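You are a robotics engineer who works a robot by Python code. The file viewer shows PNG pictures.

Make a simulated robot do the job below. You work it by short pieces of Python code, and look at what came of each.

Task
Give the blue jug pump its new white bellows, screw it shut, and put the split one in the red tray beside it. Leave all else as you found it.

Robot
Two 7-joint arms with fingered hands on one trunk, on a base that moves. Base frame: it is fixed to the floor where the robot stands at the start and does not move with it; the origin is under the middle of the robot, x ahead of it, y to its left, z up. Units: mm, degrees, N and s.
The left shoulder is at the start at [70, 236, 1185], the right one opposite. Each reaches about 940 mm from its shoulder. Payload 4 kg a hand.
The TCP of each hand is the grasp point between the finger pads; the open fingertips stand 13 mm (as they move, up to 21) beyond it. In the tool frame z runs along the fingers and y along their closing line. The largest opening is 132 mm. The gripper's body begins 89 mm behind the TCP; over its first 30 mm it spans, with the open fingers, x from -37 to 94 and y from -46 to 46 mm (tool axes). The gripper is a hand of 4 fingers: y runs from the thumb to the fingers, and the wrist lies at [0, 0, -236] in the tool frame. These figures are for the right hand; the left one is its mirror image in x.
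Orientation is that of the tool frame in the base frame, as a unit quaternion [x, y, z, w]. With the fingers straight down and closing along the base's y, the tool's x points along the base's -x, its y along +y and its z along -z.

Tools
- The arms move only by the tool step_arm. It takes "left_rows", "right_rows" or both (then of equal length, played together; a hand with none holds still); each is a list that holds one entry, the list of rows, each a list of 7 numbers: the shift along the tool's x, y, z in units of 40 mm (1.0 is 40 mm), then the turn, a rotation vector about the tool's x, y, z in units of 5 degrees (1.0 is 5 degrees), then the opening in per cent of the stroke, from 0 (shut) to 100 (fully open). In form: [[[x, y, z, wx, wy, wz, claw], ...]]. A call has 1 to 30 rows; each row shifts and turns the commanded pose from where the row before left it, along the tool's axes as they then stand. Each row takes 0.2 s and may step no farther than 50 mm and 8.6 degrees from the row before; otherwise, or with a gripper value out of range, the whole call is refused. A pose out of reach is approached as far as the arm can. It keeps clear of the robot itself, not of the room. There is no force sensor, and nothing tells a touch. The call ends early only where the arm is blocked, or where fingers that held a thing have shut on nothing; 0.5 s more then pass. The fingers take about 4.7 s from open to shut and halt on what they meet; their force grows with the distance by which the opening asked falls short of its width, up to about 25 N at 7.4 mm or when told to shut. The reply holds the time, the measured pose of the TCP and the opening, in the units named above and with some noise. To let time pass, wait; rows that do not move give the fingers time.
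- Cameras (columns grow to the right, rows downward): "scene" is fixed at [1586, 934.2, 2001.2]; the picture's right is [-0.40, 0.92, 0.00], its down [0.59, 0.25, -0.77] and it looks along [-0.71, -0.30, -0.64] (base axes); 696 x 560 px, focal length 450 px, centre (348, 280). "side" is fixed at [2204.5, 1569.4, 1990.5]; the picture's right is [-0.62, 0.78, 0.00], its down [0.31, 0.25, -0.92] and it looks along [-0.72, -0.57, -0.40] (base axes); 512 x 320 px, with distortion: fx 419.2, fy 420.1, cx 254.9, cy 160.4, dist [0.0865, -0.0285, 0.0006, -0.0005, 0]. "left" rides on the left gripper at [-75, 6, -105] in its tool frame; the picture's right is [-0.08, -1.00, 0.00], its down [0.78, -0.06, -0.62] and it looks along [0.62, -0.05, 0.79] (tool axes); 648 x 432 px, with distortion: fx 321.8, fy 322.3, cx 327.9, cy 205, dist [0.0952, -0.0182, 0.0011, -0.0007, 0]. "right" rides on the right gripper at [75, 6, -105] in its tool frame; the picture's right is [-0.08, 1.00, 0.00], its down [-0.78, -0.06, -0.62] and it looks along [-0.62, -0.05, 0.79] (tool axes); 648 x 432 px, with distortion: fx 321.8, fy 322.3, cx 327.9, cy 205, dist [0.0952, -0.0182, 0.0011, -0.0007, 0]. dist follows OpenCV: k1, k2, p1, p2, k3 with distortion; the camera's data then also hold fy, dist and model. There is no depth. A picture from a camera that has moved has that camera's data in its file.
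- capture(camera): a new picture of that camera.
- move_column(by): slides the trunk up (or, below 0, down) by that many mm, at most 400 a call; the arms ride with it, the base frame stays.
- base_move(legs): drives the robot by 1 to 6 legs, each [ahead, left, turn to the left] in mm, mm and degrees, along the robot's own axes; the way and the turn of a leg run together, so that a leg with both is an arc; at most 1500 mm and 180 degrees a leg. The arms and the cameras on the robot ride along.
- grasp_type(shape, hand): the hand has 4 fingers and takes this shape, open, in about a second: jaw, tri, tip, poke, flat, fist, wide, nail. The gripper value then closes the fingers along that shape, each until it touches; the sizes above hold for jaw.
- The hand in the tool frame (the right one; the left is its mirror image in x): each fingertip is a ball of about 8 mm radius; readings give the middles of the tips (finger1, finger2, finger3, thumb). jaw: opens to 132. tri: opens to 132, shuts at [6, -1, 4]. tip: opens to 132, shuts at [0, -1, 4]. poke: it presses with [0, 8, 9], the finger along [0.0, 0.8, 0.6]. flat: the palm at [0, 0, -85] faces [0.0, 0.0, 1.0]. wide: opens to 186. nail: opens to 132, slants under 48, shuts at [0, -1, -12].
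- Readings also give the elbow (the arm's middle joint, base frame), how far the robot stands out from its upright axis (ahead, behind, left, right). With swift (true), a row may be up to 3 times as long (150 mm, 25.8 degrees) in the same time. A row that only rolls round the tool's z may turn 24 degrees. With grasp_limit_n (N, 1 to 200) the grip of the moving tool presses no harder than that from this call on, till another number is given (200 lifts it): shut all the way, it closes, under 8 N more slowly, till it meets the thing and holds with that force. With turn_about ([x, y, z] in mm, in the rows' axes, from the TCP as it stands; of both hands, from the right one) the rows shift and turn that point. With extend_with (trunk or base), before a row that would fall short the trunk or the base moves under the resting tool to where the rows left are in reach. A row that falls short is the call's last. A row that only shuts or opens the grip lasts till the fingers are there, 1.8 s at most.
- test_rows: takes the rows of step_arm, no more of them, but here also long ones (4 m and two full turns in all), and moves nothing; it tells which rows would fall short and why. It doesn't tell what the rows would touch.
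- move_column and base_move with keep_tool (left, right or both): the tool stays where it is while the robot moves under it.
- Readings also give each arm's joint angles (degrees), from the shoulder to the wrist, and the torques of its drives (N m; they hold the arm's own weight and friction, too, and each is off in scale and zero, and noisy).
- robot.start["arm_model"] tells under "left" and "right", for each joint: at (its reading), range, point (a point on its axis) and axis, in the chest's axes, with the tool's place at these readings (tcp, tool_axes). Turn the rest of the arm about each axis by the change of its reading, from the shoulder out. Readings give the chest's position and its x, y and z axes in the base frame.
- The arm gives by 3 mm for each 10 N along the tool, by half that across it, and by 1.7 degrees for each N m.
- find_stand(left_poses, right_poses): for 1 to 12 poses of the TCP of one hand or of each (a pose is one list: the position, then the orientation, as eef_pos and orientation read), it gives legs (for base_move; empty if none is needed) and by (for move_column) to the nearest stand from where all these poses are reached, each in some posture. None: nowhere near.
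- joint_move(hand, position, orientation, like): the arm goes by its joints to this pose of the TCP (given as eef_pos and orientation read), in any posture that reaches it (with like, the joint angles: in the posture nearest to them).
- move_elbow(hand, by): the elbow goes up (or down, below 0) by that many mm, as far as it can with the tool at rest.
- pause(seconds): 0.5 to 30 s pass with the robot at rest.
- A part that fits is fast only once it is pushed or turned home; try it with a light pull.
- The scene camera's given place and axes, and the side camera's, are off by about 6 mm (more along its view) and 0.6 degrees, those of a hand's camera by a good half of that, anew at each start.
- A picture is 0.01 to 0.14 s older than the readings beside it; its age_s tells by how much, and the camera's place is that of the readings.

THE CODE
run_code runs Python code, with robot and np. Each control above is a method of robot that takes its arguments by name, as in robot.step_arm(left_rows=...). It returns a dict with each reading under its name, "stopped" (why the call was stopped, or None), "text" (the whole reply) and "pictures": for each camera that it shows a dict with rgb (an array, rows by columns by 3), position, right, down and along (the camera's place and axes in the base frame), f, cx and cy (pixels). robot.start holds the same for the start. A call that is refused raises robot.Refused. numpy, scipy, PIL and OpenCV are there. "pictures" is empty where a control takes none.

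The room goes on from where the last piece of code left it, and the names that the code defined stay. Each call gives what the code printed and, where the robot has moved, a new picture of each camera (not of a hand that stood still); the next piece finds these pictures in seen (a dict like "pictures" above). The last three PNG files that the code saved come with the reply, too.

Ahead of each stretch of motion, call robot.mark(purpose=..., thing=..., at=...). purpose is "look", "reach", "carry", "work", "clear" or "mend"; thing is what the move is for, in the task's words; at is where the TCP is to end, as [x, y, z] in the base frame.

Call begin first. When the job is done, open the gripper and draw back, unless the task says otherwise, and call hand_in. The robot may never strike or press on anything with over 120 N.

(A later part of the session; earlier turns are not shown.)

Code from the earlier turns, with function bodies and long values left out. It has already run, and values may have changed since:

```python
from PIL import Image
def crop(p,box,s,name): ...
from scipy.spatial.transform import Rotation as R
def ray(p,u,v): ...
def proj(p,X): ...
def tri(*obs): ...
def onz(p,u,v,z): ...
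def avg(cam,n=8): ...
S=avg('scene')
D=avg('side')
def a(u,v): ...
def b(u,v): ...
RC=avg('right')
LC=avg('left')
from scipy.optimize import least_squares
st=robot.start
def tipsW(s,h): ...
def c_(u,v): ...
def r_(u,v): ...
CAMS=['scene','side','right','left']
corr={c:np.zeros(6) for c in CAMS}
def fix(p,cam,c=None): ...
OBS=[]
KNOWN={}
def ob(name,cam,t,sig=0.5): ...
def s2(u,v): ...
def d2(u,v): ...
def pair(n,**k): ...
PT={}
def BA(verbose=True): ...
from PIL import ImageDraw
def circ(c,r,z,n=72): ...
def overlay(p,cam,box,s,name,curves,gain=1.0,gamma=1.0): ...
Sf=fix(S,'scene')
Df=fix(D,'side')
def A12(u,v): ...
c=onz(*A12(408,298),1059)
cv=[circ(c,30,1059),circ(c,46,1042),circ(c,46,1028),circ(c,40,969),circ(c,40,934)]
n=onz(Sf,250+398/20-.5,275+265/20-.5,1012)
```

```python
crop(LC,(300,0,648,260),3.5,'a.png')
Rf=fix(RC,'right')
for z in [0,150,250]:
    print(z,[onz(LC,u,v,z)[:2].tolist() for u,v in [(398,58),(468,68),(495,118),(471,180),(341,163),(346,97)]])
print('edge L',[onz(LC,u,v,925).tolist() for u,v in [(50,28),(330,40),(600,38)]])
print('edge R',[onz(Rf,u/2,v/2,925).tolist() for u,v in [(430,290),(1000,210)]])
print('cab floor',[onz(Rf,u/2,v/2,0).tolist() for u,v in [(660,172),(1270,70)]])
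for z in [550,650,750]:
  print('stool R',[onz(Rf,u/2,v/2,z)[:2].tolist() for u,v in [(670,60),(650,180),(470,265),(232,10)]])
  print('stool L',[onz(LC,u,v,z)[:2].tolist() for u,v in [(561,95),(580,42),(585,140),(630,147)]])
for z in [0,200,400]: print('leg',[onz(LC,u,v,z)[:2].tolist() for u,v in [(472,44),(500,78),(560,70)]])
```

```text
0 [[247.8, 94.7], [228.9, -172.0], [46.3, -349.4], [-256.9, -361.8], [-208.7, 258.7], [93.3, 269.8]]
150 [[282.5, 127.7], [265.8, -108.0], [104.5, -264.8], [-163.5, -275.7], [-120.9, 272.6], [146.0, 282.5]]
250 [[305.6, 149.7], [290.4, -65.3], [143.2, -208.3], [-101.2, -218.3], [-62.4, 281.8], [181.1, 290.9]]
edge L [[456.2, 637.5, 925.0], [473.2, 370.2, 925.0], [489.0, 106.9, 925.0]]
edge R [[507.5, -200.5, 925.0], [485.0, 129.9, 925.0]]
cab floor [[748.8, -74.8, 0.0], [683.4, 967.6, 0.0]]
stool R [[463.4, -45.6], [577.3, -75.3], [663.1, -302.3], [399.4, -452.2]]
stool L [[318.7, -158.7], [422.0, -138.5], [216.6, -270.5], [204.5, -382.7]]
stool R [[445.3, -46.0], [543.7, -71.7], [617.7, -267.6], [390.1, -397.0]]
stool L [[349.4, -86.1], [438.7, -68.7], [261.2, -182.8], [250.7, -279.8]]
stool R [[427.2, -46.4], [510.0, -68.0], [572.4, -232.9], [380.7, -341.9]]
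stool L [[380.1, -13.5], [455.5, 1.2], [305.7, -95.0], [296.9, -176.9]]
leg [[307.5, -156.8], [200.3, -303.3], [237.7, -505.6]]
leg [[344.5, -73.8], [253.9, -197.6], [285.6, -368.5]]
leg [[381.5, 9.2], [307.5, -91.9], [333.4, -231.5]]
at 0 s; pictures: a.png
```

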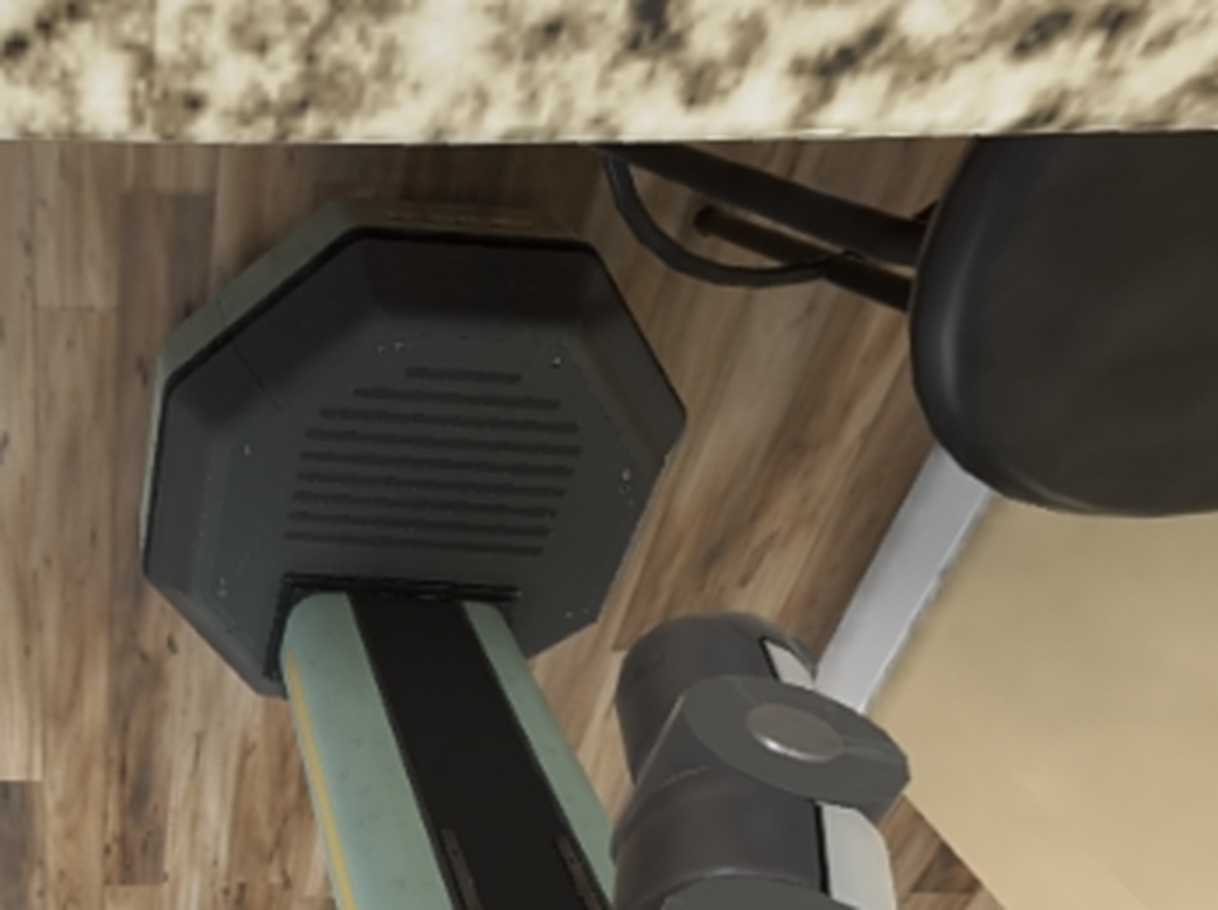

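```python
for nm,(s_,d_) in dict(jugspout=((433,366),(302,163)),jugtop=((586,353),(363,143)),bottletop=((404,344),(312,198)),pens=((382,289),(309,176)),mugtop=((330,341),(270,199)),
   chestdot=((150+540/5,70+425/5),(190+510/8,50+447/8)),chestlogo=((150+585/5,70+545/5),(190+541/8,50+573/8))).items():
    print(nm,tri((Sf,*s_),(Df,*d_)))
o,d=ray(Sf,150+680/5,70+652/5);print('chest bottom',[ (o+d*(x-o[0])/d[0]).round() for x in (100,130,160)])
AM=st['arm_model']
def fk(h,q,full=False):
    m=AM[h];Rm=np.eye(3);t=np.zeros(3);pts=[]
    for i in range(7):
        p=np.array(m['point'][i]);ax=np.array(m['axis'][i]);ax=ax/np.linalg.norm(ax)
        pts.append(Rm@p+t)
        Ri=R.from_rotvec(ax*np.radians(q[i]-m['at'][i])).as_matrix()
        t=Rm@(p-Ri@p)+t;Rm=Rm@Ri
    pos=Rm@np.array(m['tcp'])+t;M=Rm@np.array(m['tool_axes']).T
    return (pos,M,np.array(pts)) if full else (pos,M)
def ik(h,pos,M,chest,q0,elb=None,w=0.02):
    cp,cR=chest;pl=cR.T@(np.array(pos)-cp);Ml=cR.T@M
    rg=np.array(AM[h]['range']);q0=np.clip(q0,rg[:,0]+.1,rg[:,1]-.1)
    def f(q):
        p,m,pts=fk(h,q,True)
        r=[p-pl,R.from_matrix(Ml.T@m).as_rotvec()*300,(q-q0)*w]
        if elb is not None: r.append([((cR@pts[3]+cp)[2]-elb)*0.05])
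        return np.concatenate(r)
    s=least_squares(f,q0,bounds=(rg[:,0],rg[:,1]))
    pts=fk(h,s.x,True)[2]@cR.T+cp
    return s.x,np.linalg.norm(s.fun[:6]),pts
def chest_at(x,y,hd,z=1184): return np.array([x,y,z],float),R.from_euler('z',hd,degrees=True).as_matrix()
def down(yaw):  # yaw = direction of the tool's y (thumb->fingers)
    y=np.array([np.cos(np.radians(yaw)),np.sin(np.radians(yaw)),0]);z=np.array([0,0,-1.]);return np.c_[np.cross(y,z),y,z]
def sideR(az,tilt):
    a_,t=np.radians([az,tilt]);z=np.array([np.cos(a_)*np.cos(t),np.sin(a_)*np.cos(t),-np.sin(t)]);y=np.array([np.sin(a_),-np.cos(a_),0]);return np.c_[np.cross(y,z),y,z]
qL0=np.array(st['left_joint angles']);qR0=np.array(st['right_joint angles'])
for ch in [(370,340,-15,1184),(370,340,-25,1184),(370,340,-20,1284),(370,340,-20,1384)]:
    C=chest_at(*ch);print(ch)
    for yaw in [22,112,202,292]:
        q,e,pts=ik('left',[1009,201,1045],down(yaw),C,qL0);print(' L',yaw,q.round(),round(e,1),pts[3].round())
    for P_ in [[1009,201,1150],[645,250,1000],[700,100,960],[830,420,950]]:
        q,e,pts=ik('left',P_,down(202),C,qL0);print(' L',P_,q.round(),round(e,1),pts[3].round())
    for az in [50,67]:
        q,e,pts=ik('right',[1005,193,985],sideR(az,8),C,qR0);print(' R',az,q.round(),round(e,1),pts[3].round(),pts[4].round())
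```

```text
jugspout (array([1076.6,  879.4, 1395.6]), [np.float64(2.2), np.float64(2.2)])
jugtop (array([1066.5, 1084.2, 1514.4]), [np.float64(3.5), np.float64(3.5)])
bottletop (array([ 776.7,  757.7, 1087.4]), [np.float64(0.7), np.float64(0.7)])
pens (array([ 581.3,  623.7, 1079.7]), [np.float64(0.4), np.float64(0.4)])
mugtop (array([ 785.7,  538.2, 1011. ]), [np.float64(1.3), np.float64(1.3)])
chestdot (array([ 122.2,  -90.7, 1197.3]), [np.float64(0.8), np.float64(0.8)])
chestlogo (array([ 120.6,  -60.9, 1094.4]), [np.float64(2.0), np.float64(2.0)])
chest bottom [array([100.,   8., 995.]), array([ 130.,   27., 1015.]), array([ 160.,   45., 1035.])]
(370, 340, -15, 1184)
 L 22 [ -66.  147.   81.   94.  -74.   18. -168.] 133.0 [ 811.  633. 1306.]
 L 112 [-66. 147.  81.  94. -74.  18. -78.] 133.0 [ 811.  633. 1306.]
 L 202 [-66. 147.  81.  94. -74.  18.  12.] 133.1 [ 811.  633. 1306.]
 L 292 [ -56.  147.   85.  141.  -75.   -2. -172.] 345.2 [ 786.  640. 1355.]
 L [1009, 201, 1150] [-60. 147.  86.  91. -81.  23.  10.] 148.4 [ 797.  637. 1336.]
 L [645, 250, 1000] [-59. 147.  89. 143. -65.  26.  66.] 87.5 [ 791.  638. 1345.]
 L [700, 100, 960] [-66. 147.  81. 131. -56.  14.  52.] 184.9 [ 811.  633. 1306.]
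 L [830, 420, 950] [-46. 142.  50. 127. -61.  21.  30.] 0.0 [ 758.  678. 1374.]
 R 50 [ 60.  43. -74.  97. -11.  11. 156.] 0.0 [ 553. -176. 1057.] [ 796.  -36. 1034.]
 R 67 [ 59.  34. -61.  78. -36.  33. 141.] 0.0 [ 588. -143. 1044.] [ 859.  -66. 1054.]
(370, 340, -25, 1184)
 L 22 [ -66.  147.   79.   86.  -84.   19. -169.] 70.3 [ 855.  553. 1307.]
 L 112 [-66. 147.  79.  86. -84.  19. -79.] 70.3 [ 855.  553. 1307.]
 L 202 [-66. 147.  79.  86. -84.  19.  11.] 70.3 [ 855.  553. 1306.]
 L 292 [ -58.  147.   82.  141.  -84.   -5. -172.] 302.5 [ 838.  560. 1343.]
 L [1009, 201, 1150] [-53. 147.  74.  85. -84.  29.  10.] 92.8 [ 825.  567. 1365.]
 L [645, 250, 1000] [-58. 147.  90. 144. -69.  28.  75.] 52.3 [ 835.  561. 1349.]
 L [700, 100, 960] [-66. 147.  81. 129. -62.  15.  58.] 136.1 [ 855.  552. 1306.]
 L [830, 420, 950] [-35. 131.  38. 136. -63.  19.  32.] 0.0 [ 778.  683. 1371.]
 R 50 [ 59.  26. -67.  86. -23.  13. 148.] 0.0 [ 534. -138. 1027.] [ 795.  -33. 1038.]
 R 67 [ 65.  17. -63.  63. -44.  36. 133.] 0.0 [ 583. -104. 1052.] [ 862.  -64. 1060.]
(370, 340, -20, 1284)
 L 22 [ -66.  147.   67.   95.  -65.   17. -164.] 101.6 [ 837.  595. 1399.]
 L 112 [-66. 147.  67.  95. -65.  17. -74.] 101.6 [ 837.  595. 1399.]
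 L 202 [-66. 147.  67.  95. -65.  17.  16.] 101.7 [ 837.  595. 1399.]
 L 292 [ -66.  147.   80.  143.  -83.  -14. -172.] 321.3 [ 835.  594. 1406.]
 L [1009, 201, 1150] [-66. 147.  81.  90. -80.  18.  11.] 102.0 [ 835.  594. 1407.]
 L [645, 250, 1000] [-66. 147.  75. 144. -62.   9.  64.] 85.2 [ 836.  594. 1403.]
 L [700, 100, 960] [-66. 147.  66. 131. -48.   5.  50.] 180.8 [ 837.  595. 1399.]
 L [830, 420, 950] [-57. 138.  42. 129. -56.   5.  30.] 0.0 [ 812.  658. 1416.]
 R 50 [ 48.  29. -66.  81. -18.  17. 139.] 0.0 [ 532. -126. 1083.] [ 795.  -30. 1043.]
 R 67 [ 56.  20. -63.  58. -42.  39. 124.] 0.0 [ 590.  -92. 1111.] [ 867.  -62. 1067.]
(370, 340, -20, 1384)
 L 22 [ -66.  147.   53.   99.  -49.   13. -161.] 121.6 [ 839.  598. 1492.]
 L 112 [-66. 147.  53.  99. -49.  13. -71.] 121.6 [ 839.  598. 1492.]
 L 202 [-66. 147.  53.  99. -49.  13.  19.] 121.7 [ 839.  598. 1492.]
 L 292 [ -66.  147.   70.  143.  -77.  -20. -172.] 336.0 [ 837.  594. 1501.]
 L [1009, 201, 1150] [-66. 147.  67.  95. -65.  17.  16.] 101.2 [ 837.  595. 1499.]
 L [645, 250, 1000] [-66. 147.  54. 143. -47.  -5.  53.] 116.7 [ 839.  597. 1493.]
 L [700, 100, 960] [-66. 147.  52. 132. -37.  -2.  44.] 217.1 [ 839.  598. 1492.]
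 L [830, 420, 950] [-66. 147.  30. 122. -40.  -4.  28.] 4.0 [ 841.  606. 1483.]
 R 50 [ 40.  21. -60.  64. -23.  26. 124.] 0.0 [ 534.  -76. 1141.] [ 797.  -25. 1056.]
 R 67 [ 57.   9. -72.  30. -42.  54. 111.] 0.0 [ 623.  -27. 1202.] [ 878.  -48. 1083.]
at 0 s; pictures: none, as the robot has not moved
```

```python
qLn=np.array([110,20,-100,70,-60,50,0.])
for ch in [(370,340,-15,1184),(370,340,-25,1184),(370,340,-20,1284),(370,340,-25,1300),(370,340,-20,1384)]:
    C=chest_at(*ch);print(ch)
    for yaw in [22,112,202]:
        q,e,pts=ik('left',[1009,201,1045],down(yaw),C,qLn);print(' L',yaw,q.round(),round(e,1),pts[3].round())
    for P_ in [[1009,201,1150],[645,250,1000],[700,100,960],[830,420,950]]:
        q,e,pts=ik('left',P_,down(202),C,qLn);print(' L',P_,q.round(),round(e,1),pts[3].round())
    for az in [55]:
        q,e,pts=ik('right',[1005,193,985],sideR(az,8),C,qR0);print(' R',az,q.round(),round(e,1),pts[3].round(),pts[4].round())
```

```text
(370, 340, -15, 1184)
 L 22 [ 127.  -10. -147.   57.  -50.   63. -162.] 0.1 [ 751.  400. 1369.]
 L 112 [ 127.  -10. -147.   57.  -50.   63.  -72.] 0.0 [ 751.  400. 1369.]
 L 202 [ 122.  -11. -140.   48.  -69.   60.    3.] 0.0 [ 762.  391. 1345.]
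 L [1009, 201, 1150] [ 132.  -13. -147.   46.  -69.   73.   -0.] 17.7 [ 727.  388. 1389.]
 L [645, 250, 1000] [122.   9. -90. 131. -71.  27.  73.] 0.0 [ 785.  499. 1372.]
 L [700, 100, 960] [115. -11. -99.  94. -74.  24.  54.] 0.0 [ 764.  377. 1325.]
 L [830, 420, 950] [ 120.   44. -111.  126.  -78.   17.   27.] 0.0 [ 784.  699. 1310.]
 R 55 [ 59.  41. -69.  92. -17.  18. 153.] 0.0 [ 558. -169. 1050.] [ 812.  -46. 1039.]
(370, 340, -25, 1184)
 L 22 [ 132.    5. -147.   72.  -52.   55. -158.] 0.0 [ 783.  419. 1400.]
 L 112 [ 132.    5. -147.   72.  -52.   55.  -69.] 0.0 [ 783.  420. 1400.]
 L 202 [ 121.   10. -124.   62.  -82.   40.    2.] 0.0 [ 820.  427. 1352.]
 L [1009, 201, 1150] [ 132.   -3. -147.   48.  -84.   68.  -11.] 1.1 [ 762.  374. 1396.]
 L [645, 250, 1000] [124.  18. -91. 138. -71.  28.  82.] 0.0 [ 819.  476. 1373.]
 L [700, 100, 960] [ 115.    0. -100.  104.  -75.   22.   61.] 0.0 [ 804.  364. 1326.]
 L [830, 420, 950] [ 121.   59. -110.  135.  -84.   16.   31.] 0.0 [ 812.  704. 1281.]
 R 55 [ 59.  24. -64.  80. -29.  20. 145.] 0.0 [ 544. -131. 1029.] [ 812.  -44. 1043.]
(370, 340, -20, 1284)
 L 22 [ 122.   -1. -147.   70.  -43.   48. -153.] 0.0 [ 794.  411. 1447.]
 L 112 [ 121.    0. -144.   69.  -48.   47.  -67.] 0.0 [ 800.  415. 1441.]
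 L 202 [ 111.    5. -123.   60.  -73.   34.    6.] 0.0 [ 824.  427. 1395.]
 L [1009, 201, 1150] [ 122.   -1. -130.   53.  -79.   49.   -1.] 0.0 [ 790.  407. 1451.]
 L [645, 250, 1000] [ 112.    9. -102.  135.  -69.    9.   78.] 0.0 [ 826.  448. 1408.]
 L [700, 100, 960] [ 104.   -8. -106.   98.  -70.   12.   57.] 0.0 [ 799.  353. 1360.]
 L [830, 420, 950] [ 109.   50. -119.  128.  -72.    2.   28.] 0.0 [ 820.  688. 1353.]
 R 55 [ 50.  27. -63.  76. -25.  24. 136.] 0.0 [ 545. -118. 1087.] [ 813.  -42. 1050.]
(370, 340, -25, 1300)
 L 22 [ 122.    7. -147.   76.  -44.   43. -152.] 0.0 [ 817.  417. 1466.]
 L 112 [ 120.    9. -141.   75.  -52.   40.  -68.] 0.0 [ 827.  425. 1453.]
 L 202 [ 111.   14. -121.   68.  -73.   28.    9.] 0.0 [ 851.  441. 1407.]
 L [1009, 201, 1150] [ 120.   11. -123.   63.  -81.   39.    3.] 0.0 [ 824.  430. 1462.]
 L [645, 250, 1000] [ 110.   12. -105.  138.  -69.    6.   81.] 0.0 [ 844.  425. 1413.]
 L [700, 100, 960] [ 102.   -2. -108.  102.  -70.    9.   61.] 0.0 [ 819.  341. 1366.]
 L [830, 420, 950] [ 108.   57. -120.  131.  -72.   -2.   28.] 0.0 [ 833.  688. 1351.]
 R 55 [ 51.  18. -63.  67. -30.  26. 130.] 0.0 [ 541.  -92. 1097.] [ 815.  -40. 1054.]
(370, 340, -20, 1384)
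 L 22 [ 111.   -1. -147.   67.  -41.   39. -153.] 0.0 [ 818.  402. 1486.]
 L 112 [ 110.    0. -144.   66.  -45.   38.  -66.] 0.0 [ 822.  407. 1480.]
 L 202 [ 101.    5. -124.   59.  -67.   26.    8.] 0.0 [ 838.  424. 1436.]
 L [1009, 201, 1150] [ 112.    5. -123.   60.  -74.   34.    6.] 0.0 [ 823.  427. 1498.]
 L [645, 250, 1000] [  98.    5. -113.  129.  -67.   -7.   73.] 0.0 [ 839.  421. 1425.]
 L [700, 100, 960] [  92.  -10. -113.   91.  -66.    2.   53.] 0.0 [ 799.  339. 1387.]
 L [830, 420, 950] [  97.   46. -125.  120.  -62.  -10.   22.] 0.0 [ 836.  666. 1401.]
 R 55 [ 44.  19. -60.  57. -30.  32. 120.] 0.0 [ 553.  -69. 1152.] [ 819.  -37. 1063.]
at 0 s; pictures: none, as the robot has not moved
```

```python
def show(r,keys=None):
    global cur
    cur=r
    print('t',r['time'],'stopped',r['stopped'],'base',r['robot x, y, heading'],'chest',r['chest position'])
    for h in ['left','right']:
        M=R.from_quat(r[h+'_orientation']).as_matrix()
        print(h,r[h+'_eef_pos'],'yawY %.1f'%np.degrees(np.arctan2(M[1,1],M[0,1])),'z',M[:,2].round(3),'w',r[h+'_width'],'q',r[h+'_joint angles'],'tau',r[h+'_joint torques'],'elb',r[h+'_elbow'])
robot.mark(purpose='reach',thing='blue jug pump',at=[1009,201,1150])
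r=robot.move_column(by=115);show(r)
r=robot.base_move(legs=[[103,286,-11],[210,136,-11]]);show(r)
print(r['text'])
```

```text
t 2.0 stopped None base [-0.8, -2.1, -0.1] chest [3.9, 1.3, 1298.8]
left [474.5, 375.4, 1300.7] yawY 90.1 z [-0.002 -0.002 -1.   ] w 131.9 q [-15.1, 146.6, 25.8, 94.3, -83.7, 53.5, -151.1] tau [13.63, 7.89, 6.09, -5.48, -0.07, 0.06, 0.13] elb [173.9, 416.7, 1580.2]
right [408.1, -53.9, 1289.9] yawY 90.0 z [-0.004 -0.002 -1.   ] w 131.7 q [144.6, 19.2, -101.5, 105.9, -83.8, 51.3, 84.1] tau [14.01, 2.17, 5.83, -6.4, -0.03, -0.02, 0.32] elb [271.1, -321.9, 1570.3]
t 6.1 stopped None base [373.2, 348.7, -21.9] chest [376.3, 350.0, 1298.9]
left [951.4, 518.6, 1302.1] yawY 68.0 z [-0.002  0.    -1.   ] w 131.9 q [-15.0, 146.6, 25.8, 94.4, -83.8, 53.5, -151.0] tau [13.38, 7.08, 6.01, -5.55, -0.11, -0.15, 0.11] elb [688.5, 671.8, 1581.8]
right [729.5, 148.5, 1288.9] yawY 68.0 z [-0.004 -0.001 -1.   ] w 131.7 q [144.7, 19.3, -101.4, 105.9, -83.9, 51.4, 84.1] tau [14.12, 3.13, 6.29, -5.86, -0.04, -0.1, 0.35] elb [502.3, -50.8, 1570.6]
time: 6.1
left_eef_pos: [951.4, 518.6, 1302.1]
left_orientation: [0.191, 0.982, 0.0, -0.001]
left_width: 131.9
left_shape: jaw
left_fingertips: [[-23.5, 74.4, 5.1], [0.0, 74.5, 5.1], [22.8, 73.7, 4.9], [-0.3, -75.7, 4.1]]
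left_joint angles: [-15.0, 146.6, 25.8, 94.4, -83.8, 53.5, -151.0]
left_joint torques: [13.38, 7.08, 6.01, -5.55, -0.11, -0.15, 0.11]
left_elbow: [688.5, 671.8, 1581.8]
right_eef_pos: [729.5, 148.5, 1288.9]
right_orientation: [0.191, 0.982, -0.001, -0.002]
right_width: 131.7
right_shape: jaw
right_fingertips: [[23.2, 74.7, 4.9], [-0.5, 74.1, 5.1], [-22.8, 73.9, 5.0], [1.3, -75.8, 4.0]]
right_joint angles: [144.7, 19.3, -101.4, 105.9, -83.9, 51.4, 84.1]
right_joint torques: [14.12, 3.13, 6.29, -5.86, -0.04, -0.1, 0.35]
right_elbow: [502.3, -50.8, 1570.6]
trunk travel left (down, up): [-778.0, 162.0]
robot x, y, heading: [373.2, 348.7, -21.9]
stands out: [575.0, 288.0, 499.0, 383.0]
chest position: [376.3, 350.0, 1298.9]
chest axes: [[0.9272, -0.3747, -0.0036], [0.3747, 0.9272, -0.0013], [0.0038, -0.0002, 1.0]]
at 6 s; pictures: scene, right, left, side
```

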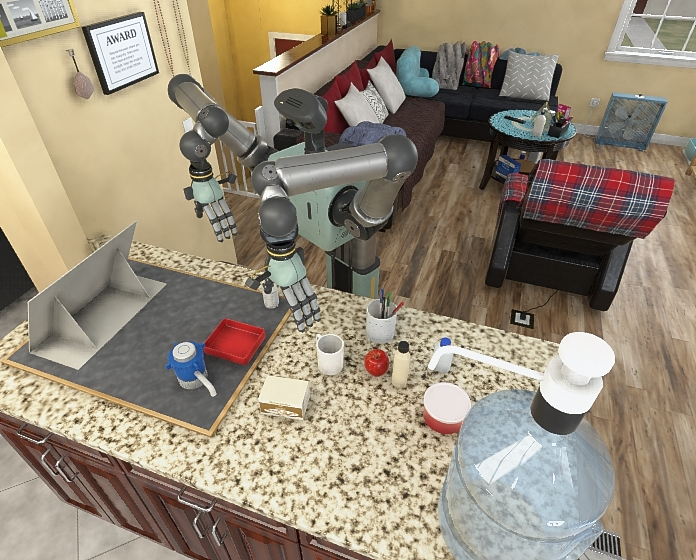

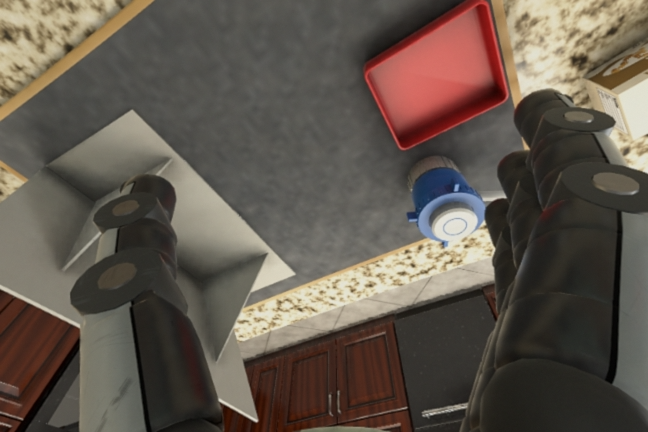

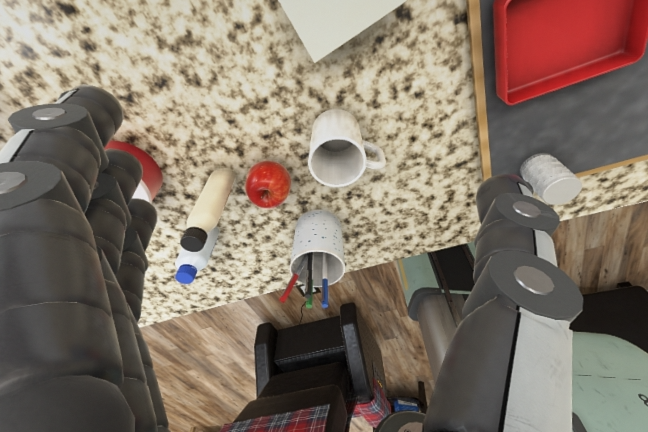

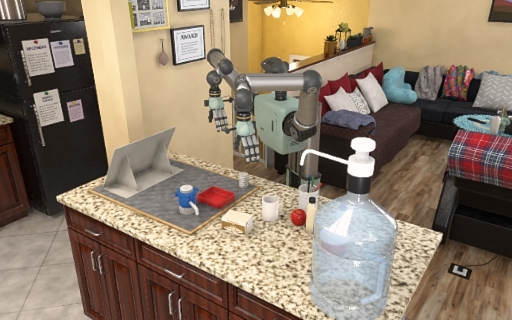

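```python
R1=avg('right');L1=avg('left');S1=avg('scene',4);st1=cur
crop(R1,(390,140,510,260),9,'a.png')
crop(L1,(505,135,595,225),11,'b.png')
crop(R1,(100,0,530,300),3,'c.png')
```

```text
at 6 s; pictures: a.png, b.png, c.png
```

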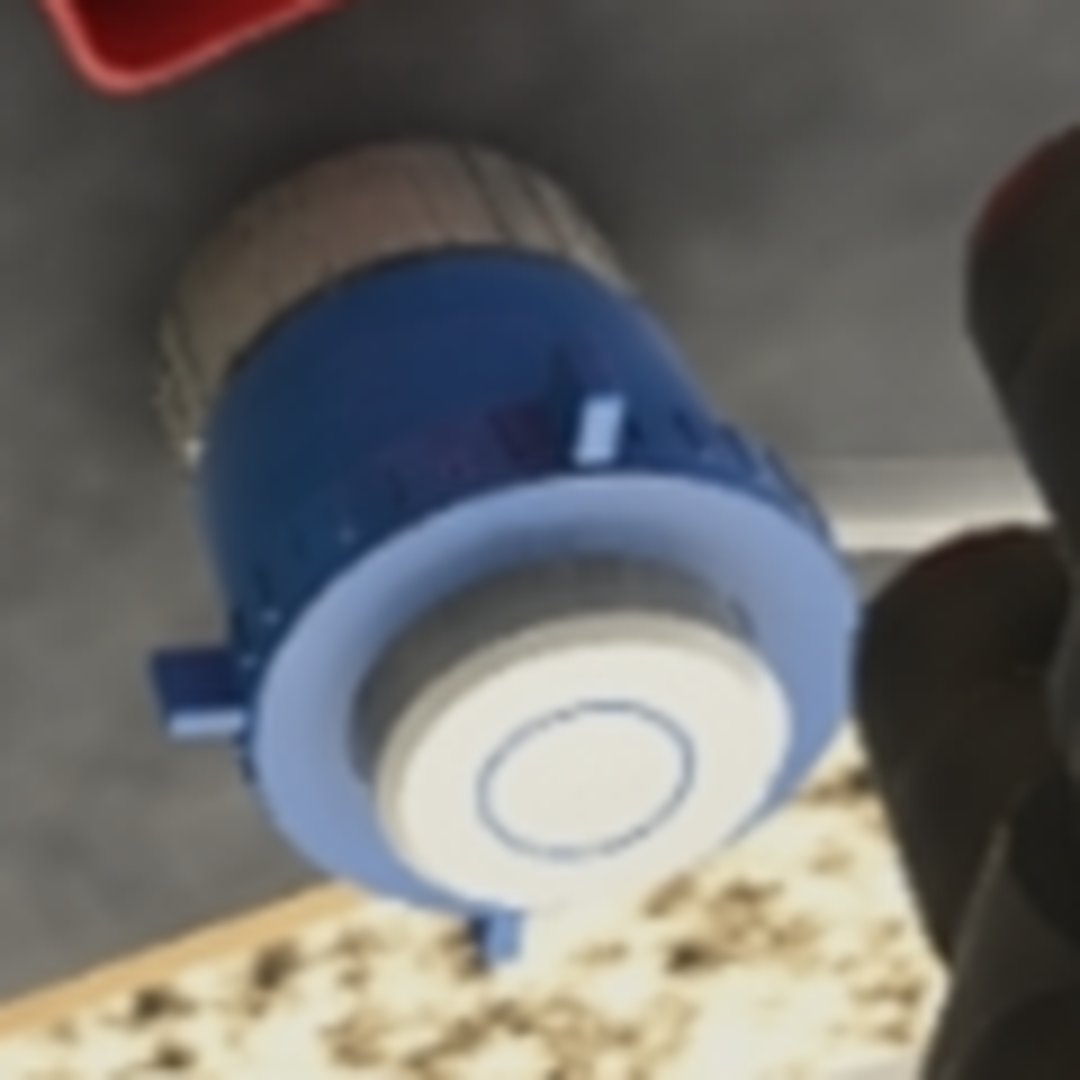

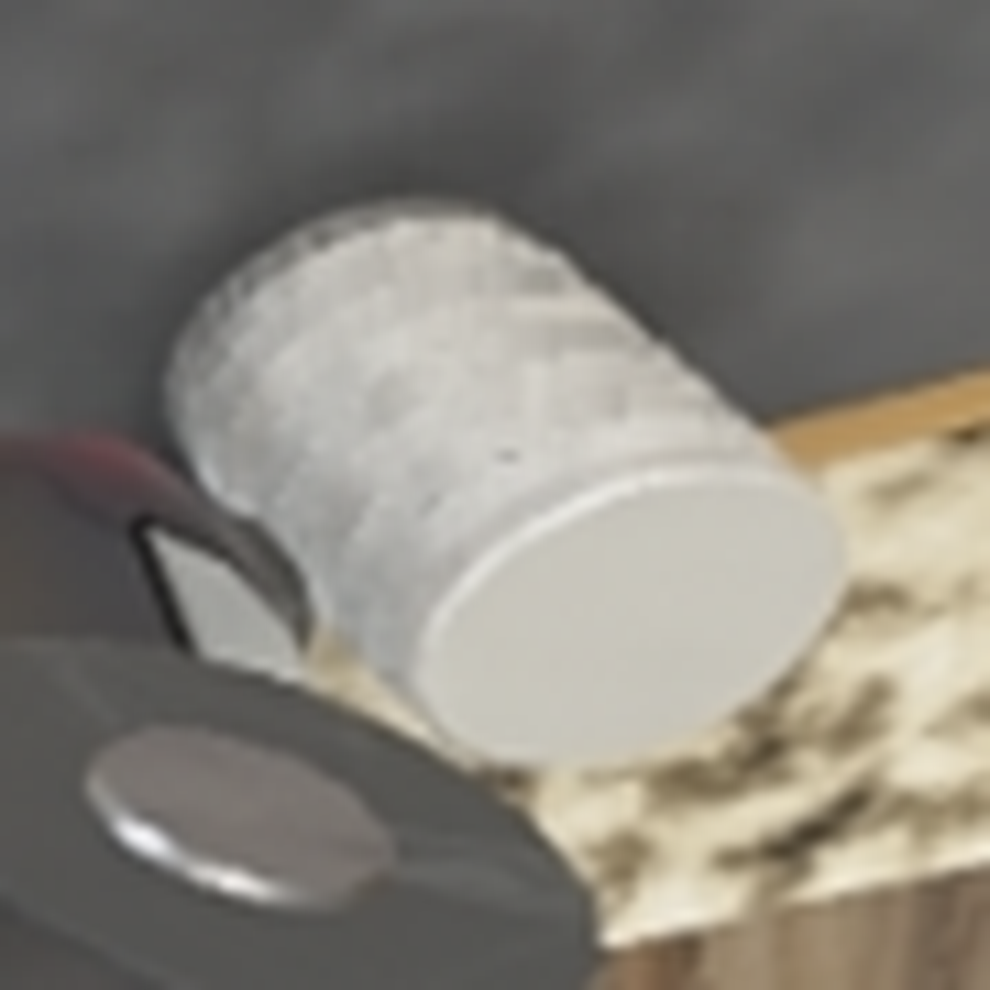

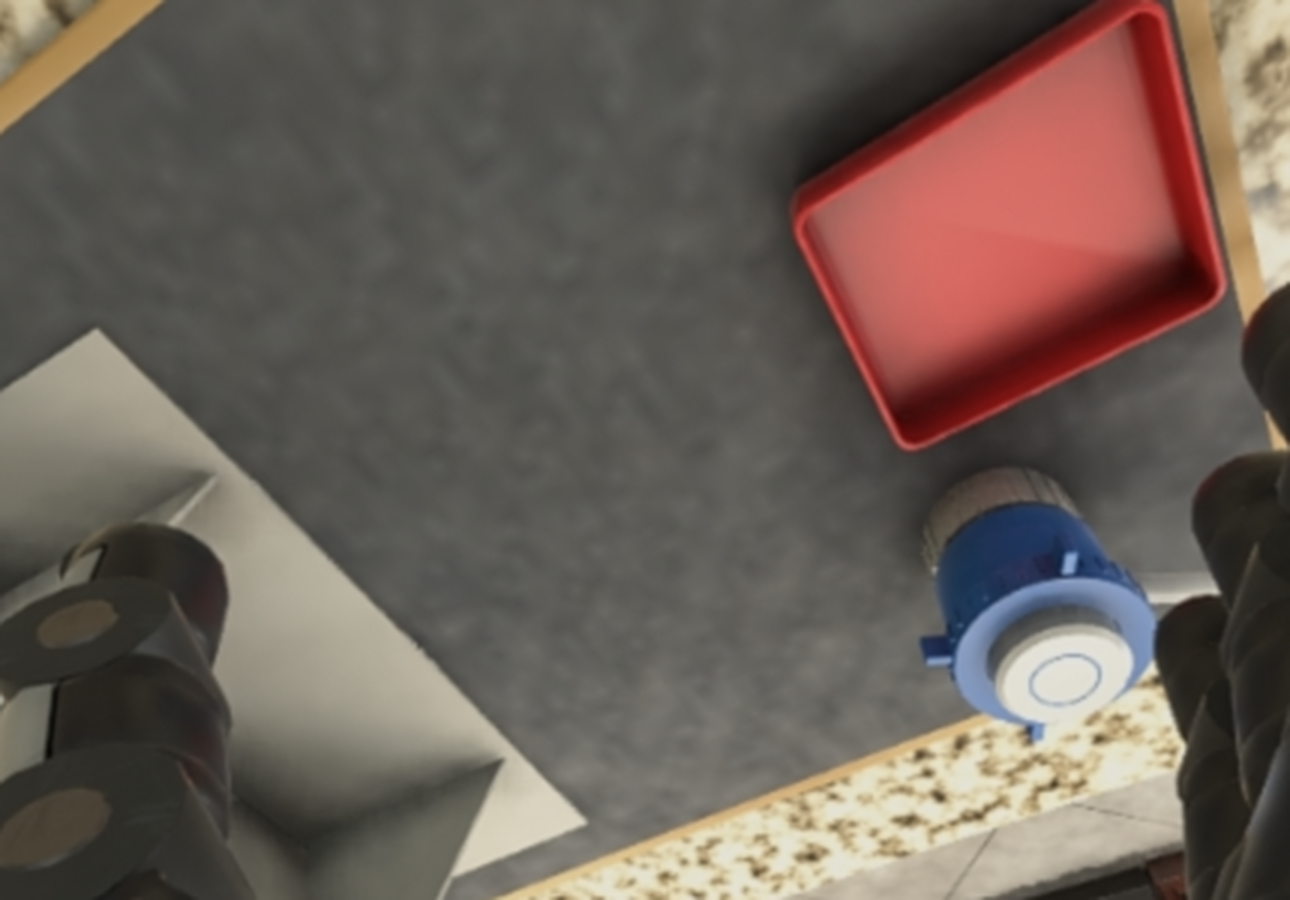

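```python
def mk(p,x0,y0,s): return lambda u,v:(p,x0+u/s-.5,y0+v/s-.5)
ra=mk(R1,390,140,9);lb=mk(L1,505,135,11);rc=mk(R1,100,0,3);sa=mk(S,150,325,12)
pair('button',right=ra(586,781))
pair('st1',right=rc(97,328));pair('st2',right=rc(588,823));pair('st3',right=rc(217,474));pair('st4',right=rc(504,759))
pair('tr1',right=rc(799,220));pair('tr4',right=rc(908,447));pair('tr3',right=rc(1220,294))
pair('tr2',left=(L1,508,103))
pair('newtop',left=lb(634,618))
pair('lugCt',right=ra(607,398),scene=sa(645,222));pair('lugDt',right=ra(170,725),scene=sa(300,215));pair('lugAt',right=ra(500,965),scene=sa(198,485))
BA()
c=PT['button'];zb=c[2]
cv=[circ(c,30,zb),circ(c,44,zb-16),circ(c,44,zb-36),circ(c,38,zb-91),circ(c,40,zb-123)]
overlay(R1,'right',(390,140,510,260),9,'a.png',cv,gamma=.7)
n=PT['newtop']
overlay(L1,'left',(505,135,595,225),11,'b.png',[circ(n,24,n[2]),circ(n,24,935)])
```

```text
scene [ 0.61  3.06 -0.91 -0.43  0.3  -0.11] [3.08 3.69 3.59 0.14 0.12 0.16]
side [ 0.09  0.82  2.93 -0.29 -0.09 -0.  ] [3.7  3.79 5.77 0.1  0.1  0.23]
right [ 0.15  0.76  0.9  -0.13  0.05  0.06] [1.77 1.69 1.67 0.17 0.17 0.12]
left [ 1.34  0.27 -1.3  -0.01  0.17  0.03] [2.08 1.79 3.06 0.2  0.21 0.23]
button [1009.1  202.4 1058.3] [1.8 1.8 2.2] [0.2, 0.1, 0.1]
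lugA [1060.9  184.2 1036.2] [4.6 5.9 6.6] [0.2, 0.3]
lugAt [1062.5  181.2 1040.6] [1.9 1.9 2.4] [0.1, 0.2]
lugC [ 961.2  223.4 1035.3] [5.2 5.8 6.7] [0.1, 0.2]
lugCt [ 956.1  223.8 1038. ] [1.9 1.8 2.3] [0.1, 0.2]
lugDt [ 987.7  148.  1039.4] [1.9 1.8 2.4] [0.0, 0.1]
matc [583.8 319.8 925.5] [8.7 5.9 8.2] [0.1, 0.1]
newtop [ 648.2  253.3 1011.9] [7.7 5.6 7.3] [0.3, 0.3, 0.0]
spout [1055.2  314.7  972.1] [4.3 4.8 6.3] [0.1, 0.2]
st1 [ 704.3 -153.1  935.6] [1.7 1.8 2.1] [0.6, 0.5, 0.4, 0.3]
st2 [1121.9 -128.5  935.5] [2.  2.2 2.9] [0.3, 0.5, 0.6]
st3 [ 787.7 -159.6  936. ] [1.7 1.8 2.2] [0.3, 0.2, 0.3]
st4 [1038.6 -144.5  936.5] [1.8 2.  2.7] [0.1, 0.1, 0.0]
tr1 [794.2 167.  966.4] [1.7 1.9 2.2] [0.8, 0.2, 1.2, 0.6]
tr2 [789.9 313.5 973.9] [4.  3.3 5.3] [0.4, 0.3, 0.1]
tr3 [907.4 318.5 964.7] [1.9 1.9 2.3] [0.3, 0.5, 0.0]
tr4 [916.1 176.8 967.9] [1.8 2.  2.4] [0.5, 0.6, 1.0, 0.8]
known [0.6, 0.3, 0.5, 0.3, 0.2, 0.3, 0.4, 0.5, 0.3, 0.7, 0.1, 0.4, 0.1, 0.3, 0.8, 0.1]
at 6 s; pictures: a.png, b.png
```

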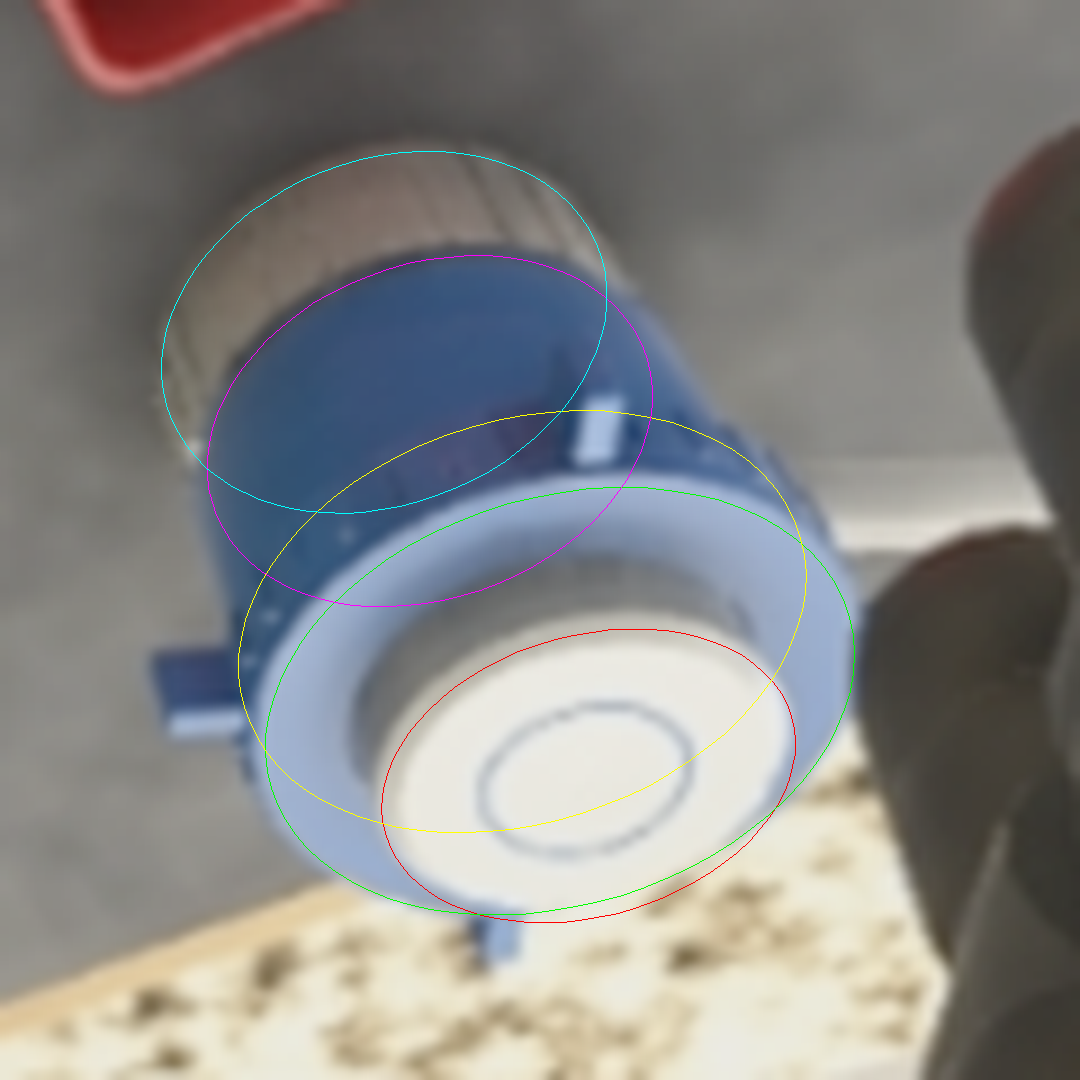

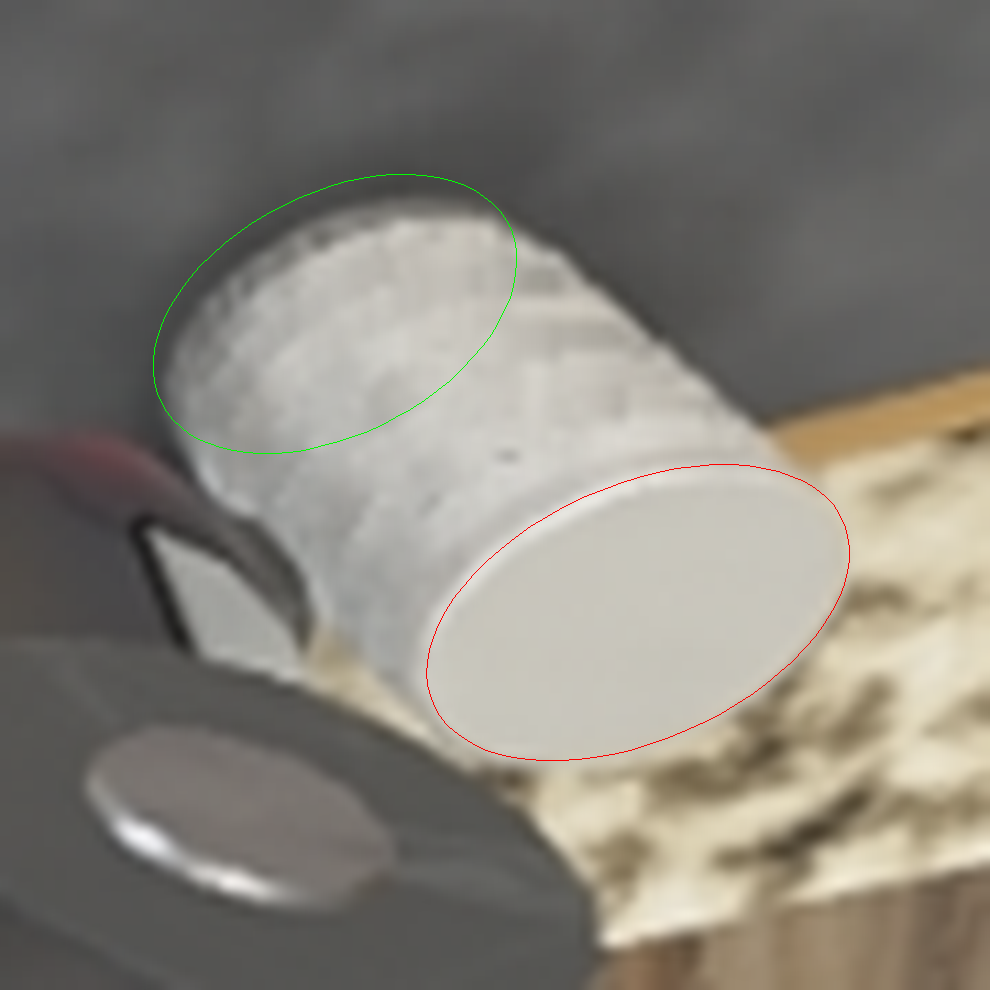

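```python
from scipy.spatial.transform import Slerp
def pose(r,h): return np.array(r[h+'_eef_pos'],float),R.from_quat(r[h+'_orientation']).as_matrix()
CMD={h:pose(cur,h) for h in ['left','right']};GR={'left':100.,'right':100.}
def to_rows(p0,M0,poses,grips):
    rows=[]
    for (p,M),g in zip(poses,grips):
        rows.append([*(M0.T@(p-p0)/40),*(np.degrees(R.from_matrix(M0.T@M).as_rotvec())/5),float(g)]);p0,M0=p,M
    return [[float(x) for x in r] for r in rows]
def ease(n,k=.25):
    t=(np.arange(n*20)+.5)/(n*20);v=np.minimum(1,np.minimum(t,1-t)/k+.15);s=np.cumsum(v);return (s/s[-1])[19::20]
def bez(cp,s):
    cp=[np.array(x,float) for x in cp]
    while len(cp)>1: cp=[cp[i]*(1-s)+cp[i+1]*s for i in range(len(cp)-1)]
    return cp[0]
def plan(h,cps,M1,g1=None,n=None,vmax=35,wmax=7.5,rs=(0,1)):
    p0,M0=CMD[h];cp=[p0]+list(cps)
    u=np.linspace(0,1,200);Pp=np.array([bez(cp,x) for x in u]);L=np.r_[0,np.cumsum(np.linalg.norm(np.diff(Pp,axis=0),axis=1))]+u*1e-6
    rv=R.from_matrix(M0.T@M1).as_rotvec();ang=np.degrees(np.linalg.norm(rv))
    if n is None: n=int(np.ceil(max(L[-1]/vmax,ang/wmax/(rs[1]-rs[0]),1)*1.25))
    ss=ease(n);g1=GR[h] if g1 is None else g1
    poses=[(bez(cp,np.interp(s*L[-1],L,u)),M0@R.from_rotvec(rv*np.clip((s-rs[0])/(rs[1]-rs[0]),0,1)).as_matrix()) for s in ss]
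    return poses,[g1]*n
def test(h,pl):
    print(robot.test_rows(**{h+'_rows':[to_rows(*CMD[h],*pl)]})['text'])
def run(h,pl,quiet=False,**kw):
    global cur
    r=robot.step_arm(**{h+'_rows':[to_rows(*CMD[h],*pl)]},**kw);cur=r
    CMD[h]=pl[0][-1];GR[h]=pl[1][-1]
    p,M=pose(r,h)
    print(h,'t',r['time'],'pos',p,'err',(p-CMD[h][0]).round(1),'rot err',np.degrees(R.from_matrix(M@CMD[h][1].T).as_rotvec()).round(1),'w',r[h+'_width'],'q',r[h+'_joint angles'],'tau',r[h+'_joint torques'],'stopped',r['stopped'])
    if r['stopped']: print(r['text'])
    return r
PC=np.array([1009.1,202.4])
MR=sideR(58,6);gR=np.array([*PC,980.])-8*MR[:,2]
preR=gR-MR[:,2]*75+[0,0,12]
print(gR,preR)
pl=plan('right',[[860,60,1200],preR-MR[:,2]*50+[0,0,30],preR],MR,g1=86)
print(len(pl[0]));test('right',pl)
C=(np.array(cur['chest position']),np.array(cur['chest axes']).T)
q=np.array(cur['right_joint angles'])
for p,M in pl[0]:
    q,e,pts=ik('right',p,M,C,q);print(p.round(),q.round(),round(e,1),pts[3].round(),pts[4].round(),pts[5].round())
print(tri((Sf,136,221),(Df,175,127)),tri((Sf,28.5,302),(Df,112,150)))
```

```text
[1004.88386951  195.6527808   980.83622771] [ 965.35764618  132.3976008  1000.67586245]
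21
every row is in reach
right fingertips at the last pose, as now bent (base frame): [[1031.0, 98.0, 1025.0], [1030.0, 96.0, 1002.0], [1029.0, 94.0, 980.0], [903.0, 174.0, 1002.0]]
[ 734.  146. 1286.] [ 143.   19. -102.  105.  -83.   51.   84.] 0.0 [ 509.  -52. 1566.] [ 683.  169. 1573.] [ 736.  141. 1522.]
[ 741.  141. 1281.] [ 142.   21. -103.  104.  -83.   51.   85.] 0.0 [ 513.  -61. 1558.] [ 694.  154. 1569.] [ 746.  127. 1517.]
[ 751.  135. 1273.] [ 139.   22. -104.  102.  -81.   51.   86.] 0.0 [ 518.  -73. 1547.] [ 710.  133. 1563.] [ 759.  107. 1508.]
[ 764.  127. 1263.] [ 136.   24. -104.  100.  -80.   51.   87.] 0.0 [ 524.  -88. 1531.] [ 728.  105. 1552.] [ 776.   81. 1494.]
[ 780.  119. 1249.] [ 132.   26. -105.   97.  -78.   51.   90.] 0.0 [ 530. -105. 1510.] [ 748.   72. 1536.] [ 794.   52. 1475.]
[ 796.  111. 1234.] [ 128.   29. -105.   95.  -75.   51.   92.] 0.0 [ 536. -121. 1488.] [ 766.   40. 1516.] [ 810.   23. 1453.]
[ 811.  105. 1218.] [ 123.   31. -104.   92.  -73.   51.   95.] 0.0 [ 540. -135. 1464.] [ 781.    9. 1493.] [ 823.   -4. 1428.]
[ 826.  100. 1202.] [ 118.   33. -103.   90.  -69.   51.   98.] 0.0 [ 543. -148. 1439.] [ 793.  -20. 1466.] [ 835.  -28. 1401.]
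[ 841.   96. 1185.] [ 113.   35. -102.   88.  -66.   51.  101.] 0.0 [ 545. -160. 1413.] [ 802.  -47. 1437.] [ 844.  -50. 1371.]
[ 855.   93. 1167.] [ 108.   37. -100.   86.  -63.   50.  105.] 0.0 [ 545. -170. 1386.] [ 808.  -71. 1405.] [ 851.  -69. 1339.]
[ 869.   92. 1149.] [102.  38. -97.  85. -59.  50. 108.] 0.0 [ 544. -178. 1359.] [ 812.  -92. 1371.] [ 856.  -84. 1306.]
[ 882.   91. 1131.] [ 97.  39. -94.  83. -54.  49. 112.] 0.0 [ 542. -183. 1330.] [ 814. -109. 1335.] [ 859.  -97. 1272.]
[ 895.   92. 1112.] [ 90.  40. -91.  82. -50.  48. 116.] 0.0 [ 539. -187. 1301.] [ 813. -122. 1297.] [ 860. -106. 1236.]
[ 908.   94. 1093.] [ 84.  41. -88.  81. -46.  47. 120.] 0.0 [ 535. -188. 1272.] [ 811. -131. 1258.] [ 860. -111. 1200.]
[ 920.   98. 1074.] [ 78.  41. -84.  80. -41.  45. 124.] 0.0 [ 531. -187. 1242.] [ 807. -135. 1219.] [ 858. -112. 1164.]
[ 932.  103. 1055.] [ 71.  40. -81.  79. -36.  43. 128.] 0.0 [ 526. -183. 1213.] [ 801. -135. 1179.] [ 855. -109. 1128.]
[ 943.  109. 1036.] [ 65.  39. -77.  78. -31.  42. 132.] 0.0 [ 521. -176. 1185.] [ 795. -130. 1141.] [ 851. -101. 1094.]
[ 952.  116. 1022.] [ 60.  38. -74.  77. -27.  40. 134.] 0.0 [ 516. -168. 1161.] [ 789. -122. 1109.] [ 848.  -91. 1066.]
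[ 958.  123. 1011.] [ 56.  37. -72.  77. -24.  38. 136.] 0.0 [ 513. -160. 1144.] [ 785. -112. 1086.] [ 844.  -81. 1046.]
[ 963.  129. 1004.] [ 54.  36. -71.  77. -22.  37. 138.] 0.0 [ 511. -154. 1132.] [ 782. -104. 1071.] [ 842.  -73. 1032.]
[ 965.  132. 1001.] [ 53.  35. -70.  77. -21.  36. 139.] 0.0 [ 510. -151. 1125.] [ 780.  -99. 1063.] [ 841.  -67. 1025.]
(array([ 698. , -208. , 1184.7]), [np.float64(0.7), np.float64(0.7)]) (array([1115.2, -196.7, 1179. ]), [np.float64(4.8), np.float64(4.8)])
at 6 s; pictures: scene, side
```

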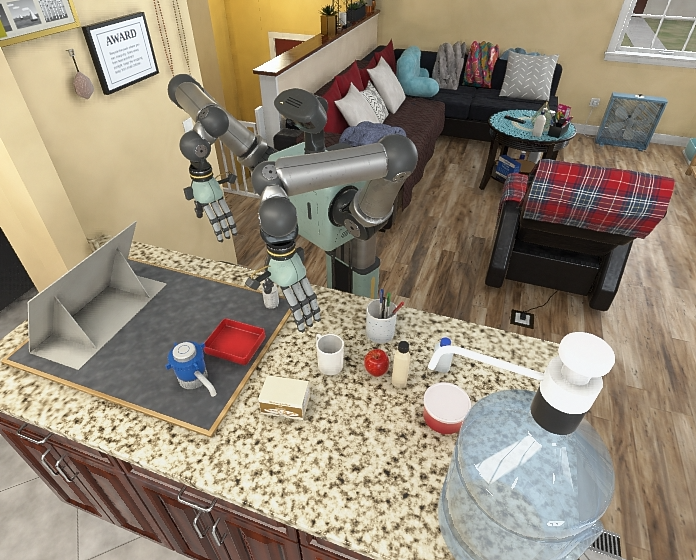

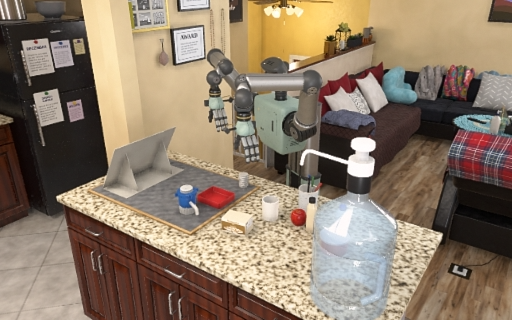

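```python
Sf=fix(S,'scene');Df=fix(D,'side');R1f=fix(R1,'right')
T2=tri((Sf,28.5,302),(R1f,257,422));print(T2)
T1=onz(Sf,136,220.5,T2[0][2]);print(T1)
print('base corner',onz(Sf,29.5,352,935),'gusset top',tri((Sf,54.5,296),(R1f,218,361)),tri((Sf,117.5,248),(R1f,62,269)))
def segdist(a0,a1,b0,b1):
    A=np.linspace(a0,a1,30);B=np.linspace(b0,b1,60);return np.linalg.norm(A[:,None]-B[None],axis=2).min()
for az in [58,45,40]:
    MR=sideR(az,6);gR=np.array([*PC,980.])-8*MR[:,2]
    preR=gR-MR[:,2]*55+[0,0,22]
    pl=plan('right',[[900,150,1220],preR-MR[:,2]*25+[0,0,60],preR],MR,g1=86)
    q=np.array(cur['right_joint angles']);ds=[]
    for p,M in pl[0]+[(gR,MR)]:
        q,e,pts=ik('right',p,M,C,q);ds.append(round(min(segdist(pts[3],pts[4],T1,T2[0]),segdist(pts[4],pts[5],T1,T2[0]))))
    print(az,ds,q.round(),pts[3:6].round().tolist())
```

```text
(array([1123.6, -166.8, 1197. ]), [np.float64(1.8), np.float64(1.8)])
[ 709.5 -190.9 1197. ]
base corner [1130.7 -319.5  935. ] gusset top (array([1043.2, -200.4, 1137.3]), [np.float64(0.0), np.float64(0.0)]) (array([ 791.6, -217.2, 1135.8]), [np.float64(2.6), np.float64(2.6)])
58 [443, 433, 418, 398, 373, 346, 318, 289, 258, 227, 195, 163, 130, 99, 73, 61, 71, 92, 113, 128, 137, 168] [ 53.  24. -71.  68. -21.  34. 136.] [[555.0, -103.0, 1110.0], [821.0, -40.0, 1042.0], [880.0, -4.0, 1006.0]]
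45 [443, 433, 419, 399, 375, 348, 320, 292, 262, 233, 202, 172, 141, 112, 87, 75, 81, 102, 126, 146, 161, 170, 189] [ 51.  30. -78.  82.  -3.  16. 145.] [[526.0, -122.0, 1103.0], [773.0, -9.0, 1026.0], [837.0, 30.0, 1006.0]]
40 [443, 434, 420, 402, 379, 353, 327, 300, 272, 244, 215, 186, 158, 130, 105, 87, 84, 97, 120, 143, 161, 175, 183, 197] [ 50.  30. -80.  86.   3.   9. 146.] [[521.0, -125.0, 1102.0], [758.0, 5.0, 1020.0], [823.0, 46.0, 1006.0]]
at 6 s; pictures: none, as the robot has not moved
```

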